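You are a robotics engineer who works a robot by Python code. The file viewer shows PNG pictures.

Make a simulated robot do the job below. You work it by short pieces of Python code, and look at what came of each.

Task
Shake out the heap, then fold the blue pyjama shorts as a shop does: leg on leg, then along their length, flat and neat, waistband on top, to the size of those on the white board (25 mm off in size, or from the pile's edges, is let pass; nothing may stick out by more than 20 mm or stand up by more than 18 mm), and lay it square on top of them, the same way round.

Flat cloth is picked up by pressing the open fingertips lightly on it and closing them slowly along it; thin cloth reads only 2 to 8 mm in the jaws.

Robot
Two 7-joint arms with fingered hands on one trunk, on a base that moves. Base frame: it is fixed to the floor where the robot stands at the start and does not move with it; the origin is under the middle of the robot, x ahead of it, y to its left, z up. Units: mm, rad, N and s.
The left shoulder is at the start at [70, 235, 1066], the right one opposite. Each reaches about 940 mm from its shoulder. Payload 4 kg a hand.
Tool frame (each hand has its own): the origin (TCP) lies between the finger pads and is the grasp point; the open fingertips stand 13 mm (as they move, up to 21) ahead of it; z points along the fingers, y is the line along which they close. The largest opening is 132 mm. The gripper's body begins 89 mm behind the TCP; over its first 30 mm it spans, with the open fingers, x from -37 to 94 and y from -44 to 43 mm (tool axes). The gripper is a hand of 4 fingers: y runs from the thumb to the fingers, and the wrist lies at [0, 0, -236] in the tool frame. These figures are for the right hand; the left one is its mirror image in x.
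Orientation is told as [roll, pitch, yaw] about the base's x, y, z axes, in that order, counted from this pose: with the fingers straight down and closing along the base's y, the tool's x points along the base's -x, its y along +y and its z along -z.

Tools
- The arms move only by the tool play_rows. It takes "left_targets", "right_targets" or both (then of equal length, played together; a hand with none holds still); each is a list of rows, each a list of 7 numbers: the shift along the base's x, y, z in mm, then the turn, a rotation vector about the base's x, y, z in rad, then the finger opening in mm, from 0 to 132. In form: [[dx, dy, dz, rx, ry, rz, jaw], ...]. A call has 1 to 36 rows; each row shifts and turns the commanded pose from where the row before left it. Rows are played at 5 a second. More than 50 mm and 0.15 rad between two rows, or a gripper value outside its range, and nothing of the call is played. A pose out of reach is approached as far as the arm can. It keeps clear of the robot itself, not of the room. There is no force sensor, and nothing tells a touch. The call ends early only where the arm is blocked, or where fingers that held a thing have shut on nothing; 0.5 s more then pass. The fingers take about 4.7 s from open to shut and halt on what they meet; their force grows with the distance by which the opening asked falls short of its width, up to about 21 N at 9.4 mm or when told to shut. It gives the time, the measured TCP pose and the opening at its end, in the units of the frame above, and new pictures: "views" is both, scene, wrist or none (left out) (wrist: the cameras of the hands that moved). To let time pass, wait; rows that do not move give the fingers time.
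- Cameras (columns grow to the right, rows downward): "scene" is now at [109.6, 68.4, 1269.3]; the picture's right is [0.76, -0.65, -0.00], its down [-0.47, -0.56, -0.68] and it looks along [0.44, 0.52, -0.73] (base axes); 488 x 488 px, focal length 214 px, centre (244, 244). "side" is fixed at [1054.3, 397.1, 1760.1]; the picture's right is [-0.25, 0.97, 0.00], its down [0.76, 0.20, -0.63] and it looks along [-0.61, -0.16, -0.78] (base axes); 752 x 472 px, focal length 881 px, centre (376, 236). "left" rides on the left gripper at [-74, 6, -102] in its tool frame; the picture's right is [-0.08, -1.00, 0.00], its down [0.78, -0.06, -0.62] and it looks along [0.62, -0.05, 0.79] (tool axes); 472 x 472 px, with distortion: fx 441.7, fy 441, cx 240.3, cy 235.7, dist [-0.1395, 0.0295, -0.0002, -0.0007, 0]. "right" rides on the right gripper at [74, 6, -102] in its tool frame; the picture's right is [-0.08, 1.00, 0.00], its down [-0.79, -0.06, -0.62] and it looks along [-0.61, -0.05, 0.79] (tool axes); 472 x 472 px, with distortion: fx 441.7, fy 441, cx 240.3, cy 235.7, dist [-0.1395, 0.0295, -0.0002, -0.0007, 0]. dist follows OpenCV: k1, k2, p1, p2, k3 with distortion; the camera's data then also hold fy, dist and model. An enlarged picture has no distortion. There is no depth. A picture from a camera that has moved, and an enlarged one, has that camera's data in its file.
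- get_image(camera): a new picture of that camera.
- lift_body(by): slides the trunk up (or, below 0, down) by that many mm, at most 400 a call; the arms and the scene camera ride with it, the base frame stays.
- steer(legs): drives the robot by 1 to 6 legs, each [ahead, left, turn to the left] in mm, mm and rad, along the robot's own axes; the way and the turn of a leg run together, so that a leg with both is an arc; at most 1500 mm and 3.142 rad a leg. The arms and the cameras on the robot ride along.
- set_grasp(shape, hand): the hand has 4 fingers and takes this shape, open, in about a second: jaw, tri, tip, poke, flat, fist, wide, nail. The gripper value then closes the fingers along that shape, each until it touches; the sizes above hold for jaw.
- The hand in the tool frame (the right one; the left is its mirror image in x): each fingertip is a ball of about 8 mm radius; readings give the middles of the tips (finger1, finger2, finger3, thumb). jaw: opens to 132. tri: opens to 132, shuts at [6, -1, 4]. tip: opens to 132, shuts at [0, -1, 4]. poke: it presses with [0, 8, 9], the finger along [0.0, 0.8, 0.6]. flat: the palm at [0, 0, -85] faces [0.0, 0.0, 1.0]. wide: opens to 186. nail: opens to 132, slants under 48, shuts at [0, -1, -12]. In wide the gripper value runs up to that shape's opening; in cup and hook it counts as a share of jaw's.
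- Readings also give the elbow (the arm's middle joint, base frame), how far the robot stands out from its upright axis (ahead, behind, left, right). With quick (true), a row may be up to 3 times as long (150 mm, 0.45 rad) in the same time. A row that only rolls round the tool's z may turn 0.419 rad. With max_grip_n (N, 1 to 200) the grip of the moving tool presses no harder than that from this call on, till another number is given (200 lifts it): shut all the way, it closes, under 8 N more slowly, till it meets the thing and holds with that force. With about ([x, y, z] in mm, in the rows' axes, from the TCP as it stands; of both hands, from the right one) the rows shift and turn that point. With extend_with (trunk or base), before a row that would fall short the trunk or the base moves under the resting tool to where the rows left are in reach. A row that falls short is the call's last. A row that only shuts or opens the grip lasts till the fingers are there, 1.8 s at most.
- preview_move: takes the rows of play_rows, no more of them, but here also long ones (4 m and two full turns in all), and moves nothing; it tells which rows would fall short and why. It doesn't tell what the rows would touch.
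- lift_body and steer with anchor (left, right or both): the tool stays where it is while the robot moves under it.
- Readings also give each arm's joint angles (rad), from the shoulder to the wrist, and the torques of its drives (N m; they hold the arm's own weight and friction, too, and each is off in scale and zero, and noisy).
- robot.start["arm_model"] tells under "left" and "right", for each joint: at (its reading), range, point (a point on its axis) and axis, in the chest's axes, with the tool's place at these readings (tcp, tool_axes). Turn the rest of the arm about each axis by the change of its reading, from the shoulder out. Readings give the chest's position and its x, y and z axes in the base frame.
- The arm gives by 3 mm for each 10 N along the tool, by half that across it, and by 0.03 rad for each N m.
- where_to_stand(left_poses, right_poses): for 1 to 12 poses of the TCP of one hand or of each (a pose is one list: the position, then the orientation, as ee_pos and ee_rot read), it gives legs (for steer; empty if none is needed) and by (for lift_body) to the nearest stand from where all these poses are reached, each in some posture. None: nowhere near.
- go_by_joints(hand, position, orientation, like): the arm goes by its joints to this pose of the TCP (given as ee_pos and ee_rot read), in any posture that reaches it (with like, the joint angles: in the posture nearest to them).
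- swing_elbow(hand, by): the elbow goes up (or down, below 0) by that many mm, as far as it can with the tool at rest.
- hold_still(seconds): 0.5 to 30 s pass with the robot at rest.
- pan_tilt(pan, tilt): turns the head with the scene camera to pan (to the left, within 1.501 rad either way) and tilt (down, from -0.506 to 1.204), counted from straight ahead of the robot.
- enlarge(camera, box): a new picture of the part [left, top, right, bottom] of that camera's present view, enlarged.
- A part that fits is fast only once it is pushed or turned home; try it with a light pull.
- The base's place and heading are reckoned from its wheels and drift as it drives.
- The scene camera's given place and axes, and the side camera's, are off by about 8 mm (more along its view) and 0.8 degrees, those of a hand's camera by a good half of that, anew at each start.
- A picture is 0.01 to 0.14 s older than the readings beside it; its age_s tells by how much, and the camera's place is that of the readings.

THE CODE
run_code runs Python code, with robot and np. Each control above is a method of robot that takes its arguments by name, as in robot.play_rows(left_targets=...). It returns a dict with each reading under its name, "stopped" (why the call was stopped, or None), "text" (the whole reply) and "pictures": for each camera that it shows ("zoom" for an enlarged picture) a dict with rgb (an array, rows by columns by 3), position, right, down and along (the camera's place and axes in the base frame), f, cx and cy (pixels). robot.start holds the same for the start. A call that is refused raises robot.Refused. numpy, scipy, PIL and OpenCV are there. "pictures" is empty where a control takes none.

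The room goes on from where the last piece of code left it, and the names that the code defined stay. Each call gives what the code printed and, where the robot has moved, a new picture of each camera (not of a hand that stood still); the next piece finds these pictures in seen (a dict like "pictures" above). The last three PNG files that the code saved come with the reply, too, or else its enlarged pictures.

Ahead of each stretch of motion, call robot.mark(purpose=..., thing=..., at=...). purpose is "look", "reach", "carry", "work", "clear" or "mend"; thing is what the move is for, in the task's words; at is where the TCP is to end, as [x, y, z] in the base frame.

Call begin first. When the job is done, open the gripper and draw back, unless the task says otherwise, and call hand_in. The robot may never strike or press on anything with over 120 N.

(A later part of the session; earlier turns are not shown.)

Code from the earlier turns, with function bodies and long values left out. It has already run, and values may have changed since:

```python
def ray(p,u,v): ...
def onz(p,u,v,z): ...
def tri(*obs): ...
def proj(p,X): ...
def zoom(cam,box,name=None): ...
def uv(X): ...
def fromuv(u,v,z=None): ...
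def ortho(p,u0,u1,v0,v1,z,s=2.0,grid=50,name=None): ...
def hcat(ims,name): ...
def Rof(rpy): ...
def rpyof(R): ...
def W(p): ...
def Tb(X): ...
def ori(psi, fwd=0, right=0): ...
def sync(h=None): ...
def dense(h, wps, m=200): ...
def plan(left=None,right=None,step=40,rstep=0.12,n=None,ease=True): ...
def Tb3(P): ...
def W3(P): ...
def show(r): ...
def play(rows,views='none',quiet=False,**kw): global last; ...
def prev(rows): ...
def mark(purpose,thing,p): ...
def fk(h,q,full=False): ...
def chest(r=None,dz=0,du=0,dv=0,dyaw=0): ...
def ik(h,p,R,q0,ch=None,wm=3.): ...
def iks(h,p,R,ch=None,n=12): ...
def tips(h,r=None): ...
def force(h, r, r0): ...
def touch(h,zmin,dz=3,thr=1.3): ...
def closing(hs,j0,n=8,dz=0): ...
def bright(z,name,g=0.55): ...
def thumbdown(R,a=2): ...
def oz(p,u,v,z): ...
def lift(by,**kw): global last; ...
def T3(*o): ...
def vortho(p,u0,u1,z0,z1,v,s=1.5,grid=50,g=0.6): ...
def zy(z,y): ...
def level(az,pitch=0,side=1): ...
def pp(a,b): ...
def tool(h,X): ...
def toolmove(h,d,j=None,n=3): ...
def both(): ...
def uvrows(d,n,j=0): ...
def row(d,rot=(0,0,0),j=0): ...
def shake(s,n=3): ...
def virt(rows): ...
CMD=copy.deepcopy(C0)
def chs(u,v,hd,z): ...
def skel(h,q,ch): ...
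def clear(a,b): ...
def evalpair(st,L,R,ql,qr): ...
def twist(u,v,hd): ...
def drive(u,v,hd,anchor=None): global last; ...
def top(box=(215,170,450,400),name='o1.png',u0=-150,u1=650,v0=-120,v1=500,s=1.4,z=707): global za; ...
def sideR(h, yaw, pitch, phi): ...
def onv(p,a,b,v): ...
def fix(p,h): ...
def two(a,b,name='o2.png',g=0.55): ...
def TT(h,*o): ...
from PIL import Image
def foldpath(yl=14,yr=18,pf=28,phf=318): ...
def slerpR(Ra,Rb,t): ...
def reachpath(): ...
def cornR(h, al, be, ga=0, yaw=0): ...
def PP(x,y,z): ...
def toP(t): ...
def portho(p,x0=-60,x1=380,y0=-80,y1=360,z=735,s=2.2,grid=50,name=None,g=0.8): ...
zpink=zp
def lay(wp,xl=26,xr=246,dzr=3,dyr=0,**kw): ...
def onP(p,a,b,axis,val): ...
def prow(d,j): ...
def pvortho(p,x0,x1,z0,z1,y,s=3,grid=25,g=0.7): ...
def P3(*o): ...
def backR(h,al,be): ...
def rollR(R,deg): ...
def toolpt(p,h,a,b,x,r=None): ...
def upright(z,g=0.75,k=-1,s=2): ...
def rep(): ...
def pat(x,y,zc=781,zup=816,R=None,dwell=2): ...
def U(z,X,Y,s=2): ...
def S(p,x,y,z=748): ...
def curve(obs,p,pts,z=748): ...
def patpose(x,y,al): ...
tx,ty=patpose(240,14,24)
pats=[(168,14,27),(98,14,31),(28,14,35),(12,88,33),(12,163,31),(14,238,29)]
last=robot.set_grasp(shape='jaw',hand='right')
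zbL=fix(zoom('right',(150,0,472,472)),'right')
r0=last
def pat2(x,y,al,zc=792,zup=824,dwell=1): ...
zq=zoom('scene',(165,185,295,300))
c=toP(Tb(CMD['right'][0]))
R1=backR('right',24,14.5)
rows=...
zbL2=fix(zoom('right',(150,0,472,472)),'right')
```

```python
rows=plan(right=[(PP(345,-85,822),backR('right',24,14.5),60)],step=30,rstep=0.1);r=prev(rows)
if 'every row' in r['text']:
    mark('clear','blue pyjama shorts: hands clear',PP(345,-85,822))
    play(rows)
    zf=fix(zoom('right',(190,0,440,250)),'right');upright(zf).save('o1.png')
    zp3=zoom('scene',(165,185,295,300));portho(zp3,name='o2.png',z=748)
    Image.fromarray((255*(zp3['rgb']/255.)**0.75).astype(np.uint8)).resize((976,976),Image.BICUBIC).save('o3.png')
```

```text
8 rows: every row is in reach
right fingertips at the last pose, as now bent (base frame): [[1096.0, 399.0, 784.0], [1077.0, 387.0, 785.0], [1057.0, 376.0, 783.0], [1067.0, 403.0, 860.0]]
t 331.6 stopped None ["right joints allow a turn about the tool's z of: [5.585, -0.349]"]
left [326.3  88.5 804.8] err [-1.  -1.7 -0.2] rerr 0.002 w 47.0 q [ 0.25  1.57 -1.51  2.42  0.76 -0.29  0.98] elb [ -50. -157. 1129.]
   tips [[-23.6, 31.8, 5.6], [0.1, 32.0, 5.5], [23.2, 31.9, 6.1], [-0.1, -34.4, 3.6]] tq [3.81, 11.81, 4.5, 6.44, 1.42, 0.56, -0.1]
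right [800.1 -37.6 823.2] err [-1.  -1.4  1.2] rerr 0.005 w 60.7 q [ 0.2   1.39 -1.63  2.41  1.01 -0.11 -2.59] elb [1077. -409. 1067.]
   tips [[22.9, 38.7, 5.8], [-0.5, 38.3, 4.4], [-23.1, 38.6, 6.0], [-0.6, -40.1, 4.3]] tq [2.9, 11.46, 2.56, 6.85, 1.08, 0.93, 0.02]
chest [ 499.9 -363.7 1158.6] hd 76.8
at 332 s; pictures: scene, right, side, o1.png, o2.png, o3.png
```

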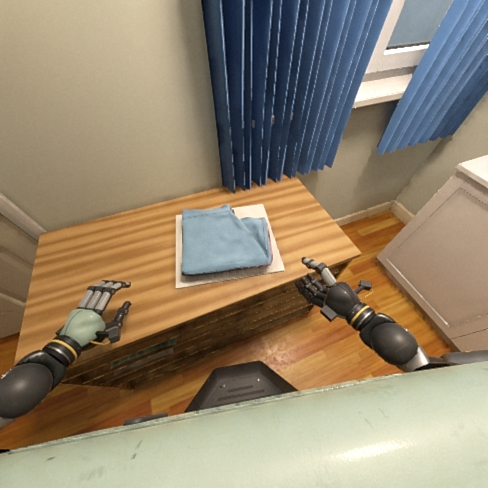

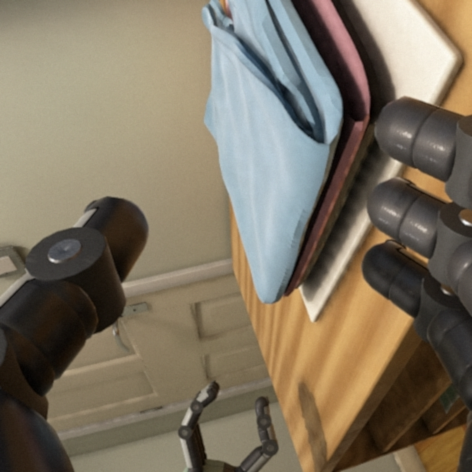

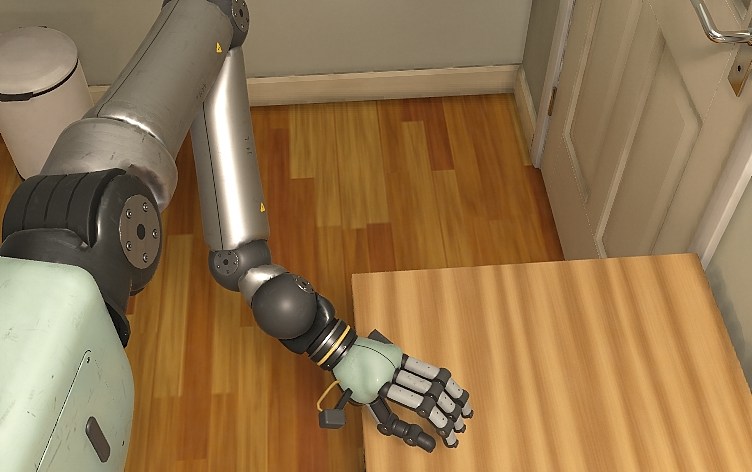

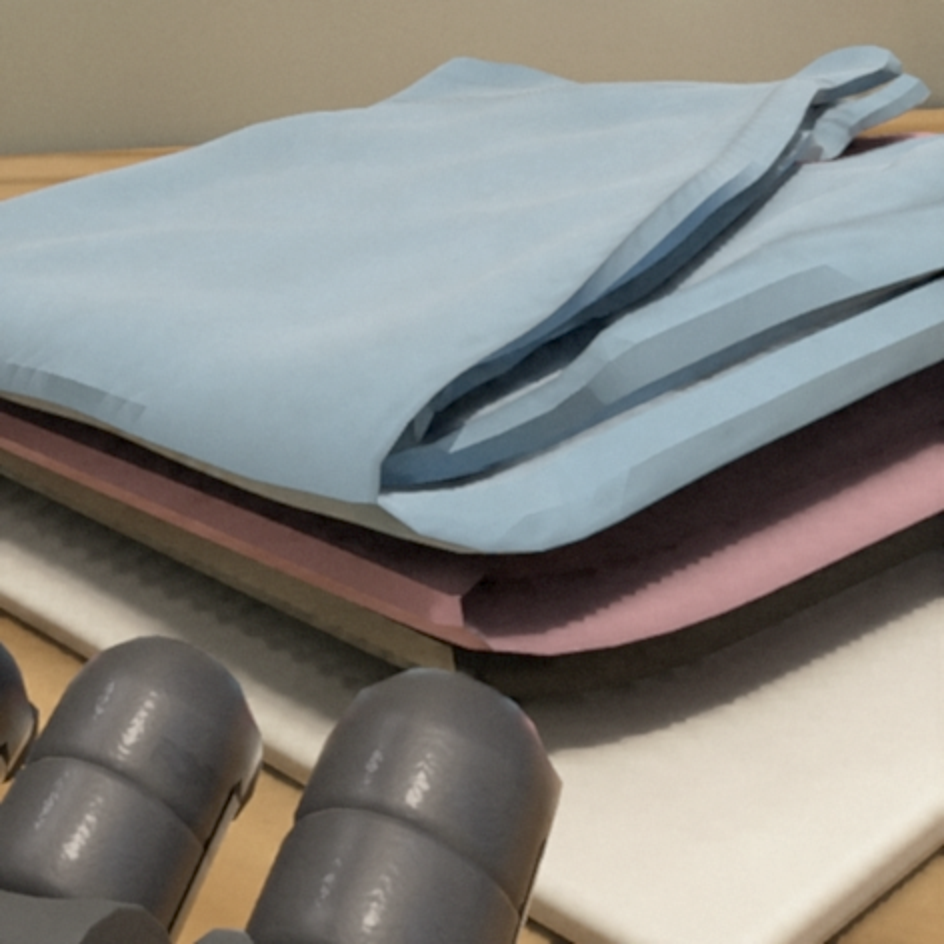

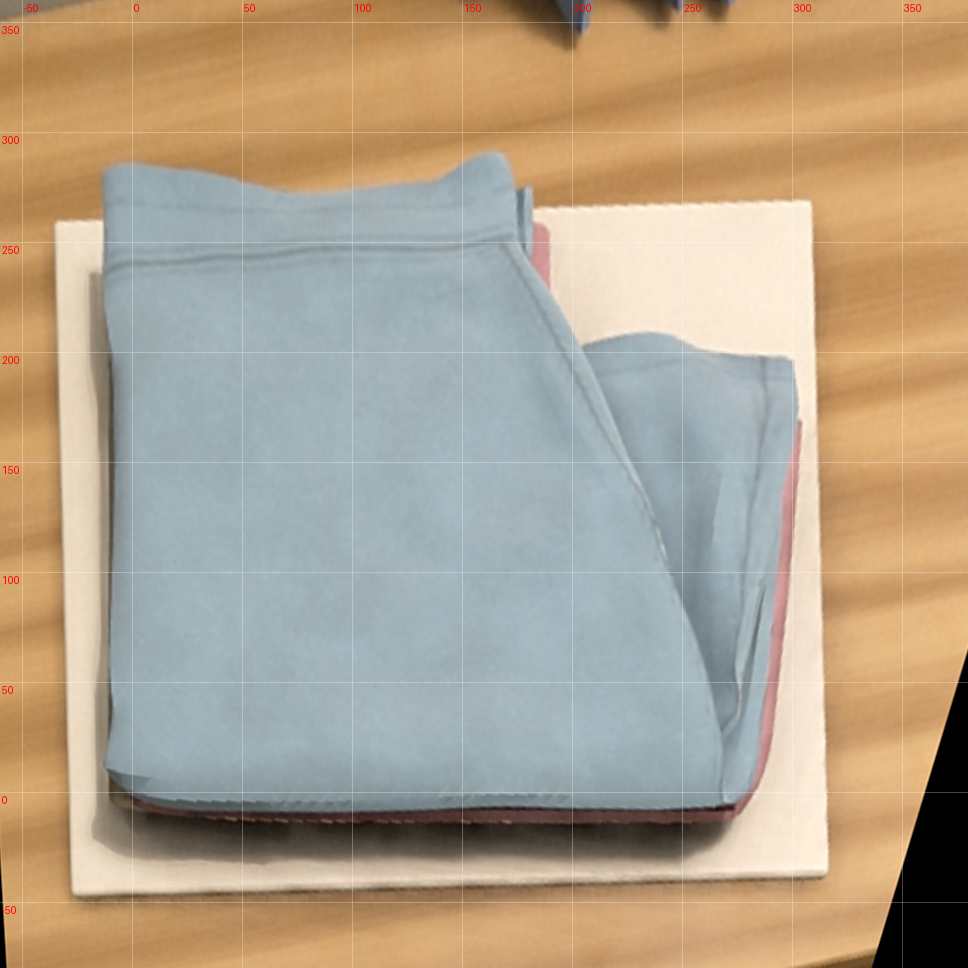

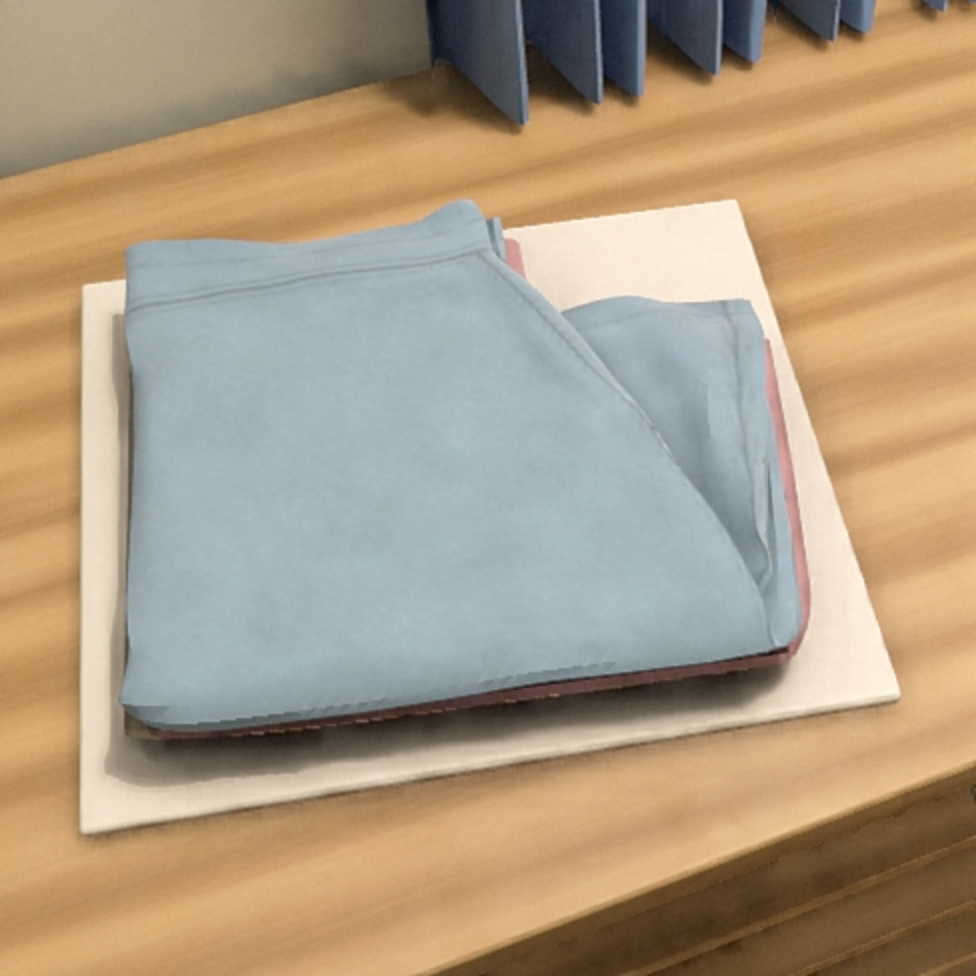

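```python
print('left waist corner',P3(U(zf,462,57),S(zp3,-3,286)))
print('right waist corner',P3(U(zf,868,46),S(zp3,164,291)),'lower',P3(U(zf,915,76),S(zp3,179,275)))
print('pink near right tip',P3(U(zf,490,648),S(zp3,277,-9)))
print('fold notch',P3(U(zf,380,495),S(zp3,268,-5)))
edge=[(174,250),(190,226),(204,202),(220,170),(236,135),(243,105),(252,83),(262,57),(267,32),(268,0)]
print('seam');curve([U(zf,*a) for a in[(815,90),(780,145),(700,205),(620,278),(560,308),(490,360),(440,388),(400,430)]],zp3,edge)
print('left edge');curve([U(zf,*a) for a in[(5,200),(120,165),(250,126),(370,105)]],zp3,[(-8,20),(-8,100),(-5,170),(-8,220),(-10,245),(-10,280)])
print('leg side');curve([U(zf,*a) for a in[(540,552),(700,485),(900,392)]],zp3,[(278,-2),(286,20),(290,70),(296,130),(302,175)])
zf2=fix(zoom('right',(180,0,380,110)),'right')
zg=fix(zoom('right',(200,190,340,330)),'right');upright(zg).save('o1.png')
# outline of the blue against the pink as it lay before
a=np.array(portho(zp3,z=756,grid=0,g=1)).astype(int);b=np.array(portho(zpink,z=737,grid=0,g=1)).astype(int)
mb=(a[...,2]>a[...,0]+8)&(a.sum(-1)>230);mp=(b[...,0]>b[...,1]+28)&(b[...,2]>b[...,1]-14)
from scipy import ndimage as ndi
def big(m):
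    l,n=ndi.label(ndi.binary_opening(m,iterations=2));return ndi.binary_fill_holes(l==np.argmax(np.bincount(l.ravel())[1:])+1)
mb,mp=big(mb),big(mp)
for nm,m in(('blue',mb),('pink',mp)):
    r_,c_=np.where(m);print(nm,'x',round(c_.min()/2.2-60),round(c_.max()/2.2-60),'y',round(360-r_.max()/2.2),round(360-r_.min()/2.2))
print('blue beyond pink',(ndi.distance_transform_edt(~mp)[mb].max()/2.2).round(1),'pink beyond blue',(ndi.distance_transform_edt(~mb)[mp].max()/2.2).round(1))
im=a.astype(np.uint8).copy();im[mp^ndi.binary_erosion(mp,iterations=2)]=(255,0,80);Image.fromarray(im).save('o2.png')
```

```text
left waist corner (array([  4., 271., 768.]), [5.2, 5.2])
right waist corner (array([166., 277., 765.]), [3.7, 3.7]) lower (array([181., 272., 756.]), [4.6, 4.6])
pink near right tip (array([281.,   1., 730.]), [0.5, 0.5])
fold notch (array([268.,  -5., 753.]), [2.4, 2.4])
seam
   (array([175., 240., 761.]), [2.5, 2.5])
   (array([204., 186., 762.]), [0.0, 0.0])
   (array([233., 120., 766.]), [0.1, 0.1])
   (array([246.,  79., 763.]), [0.1, 0.1])
   (array([255.,  54., 766.]), [0.0, 0.0])
   (array([262.,  30., 765.]), [0.1, 0.1])
   (array([264.,  16., 764.]), [0.1, 0.1])
   (array([265.,   6., 761.]), [0.1, 0.1])
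left edge
   (array([ -3.,  76., 768.]), [0.2, 0.2])
   (array([ -2., 121., 768.]), [0.3, 0.3])
   (array([ -2., 177., 768.]), [0.0, 0.0])
   (array([ -7., 237., 761.]), [0.2, 0.2])
leg side
   (array([284.,  13., 742.]), [0.2, 0.2])
   (array([289.,  44., 743.]), [0.2, 0.2])
   (array([293.,  90., 744.]), [0.2, 0.2])
blue x -10 300 y -12 281
pink x -5 308 y -9 270
blue beyond pink 12.3 pink beyond blue 13.5
at 332 s; pictures: o1.png, o2.png
```

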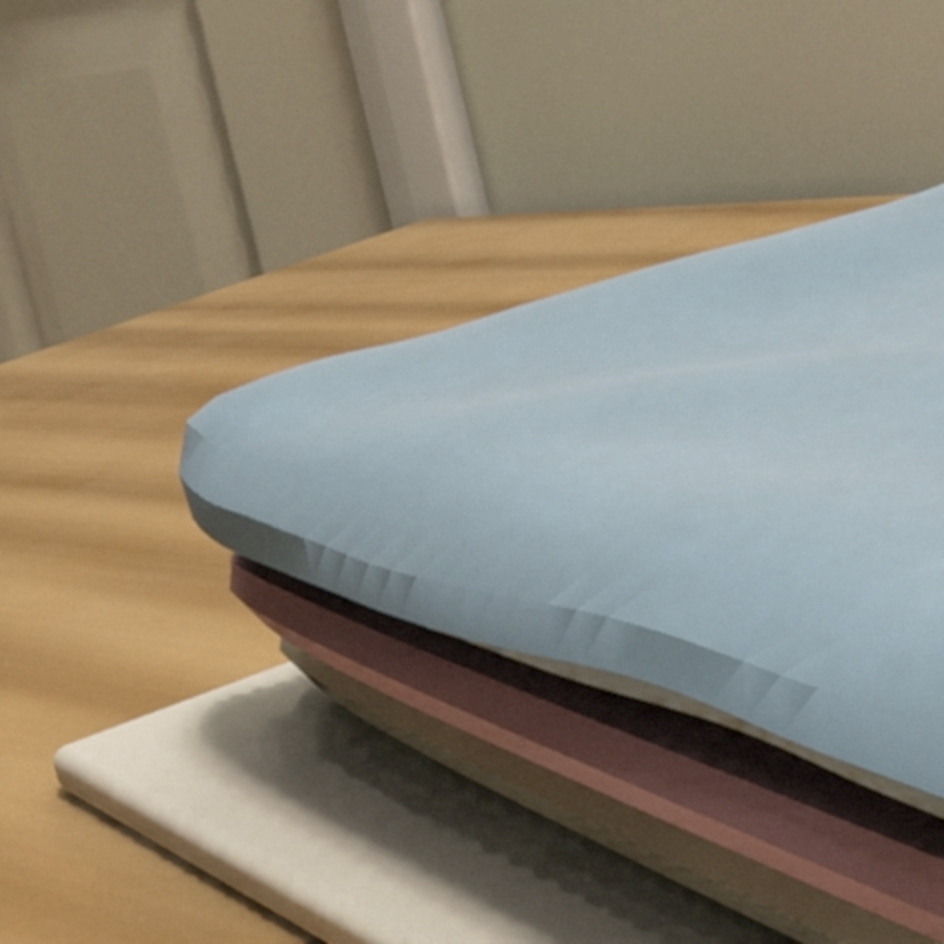

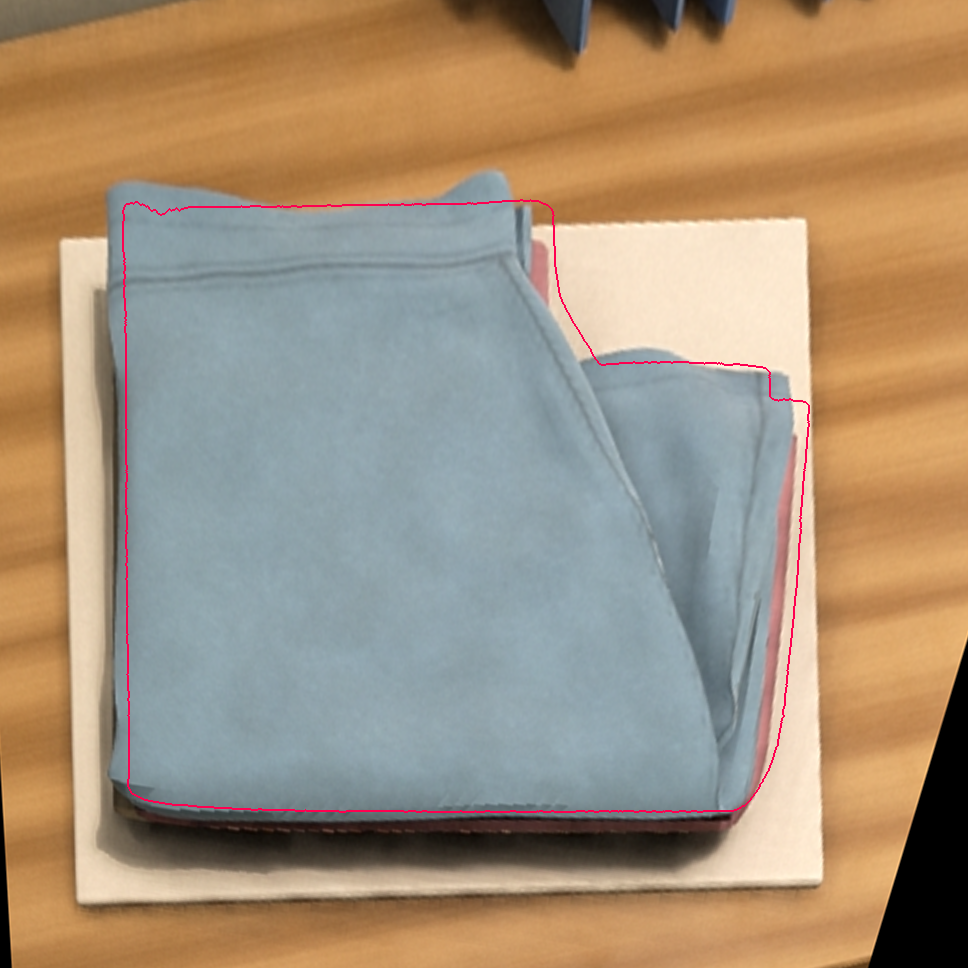

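Request:
hand_in()

```text
Handed in.
```

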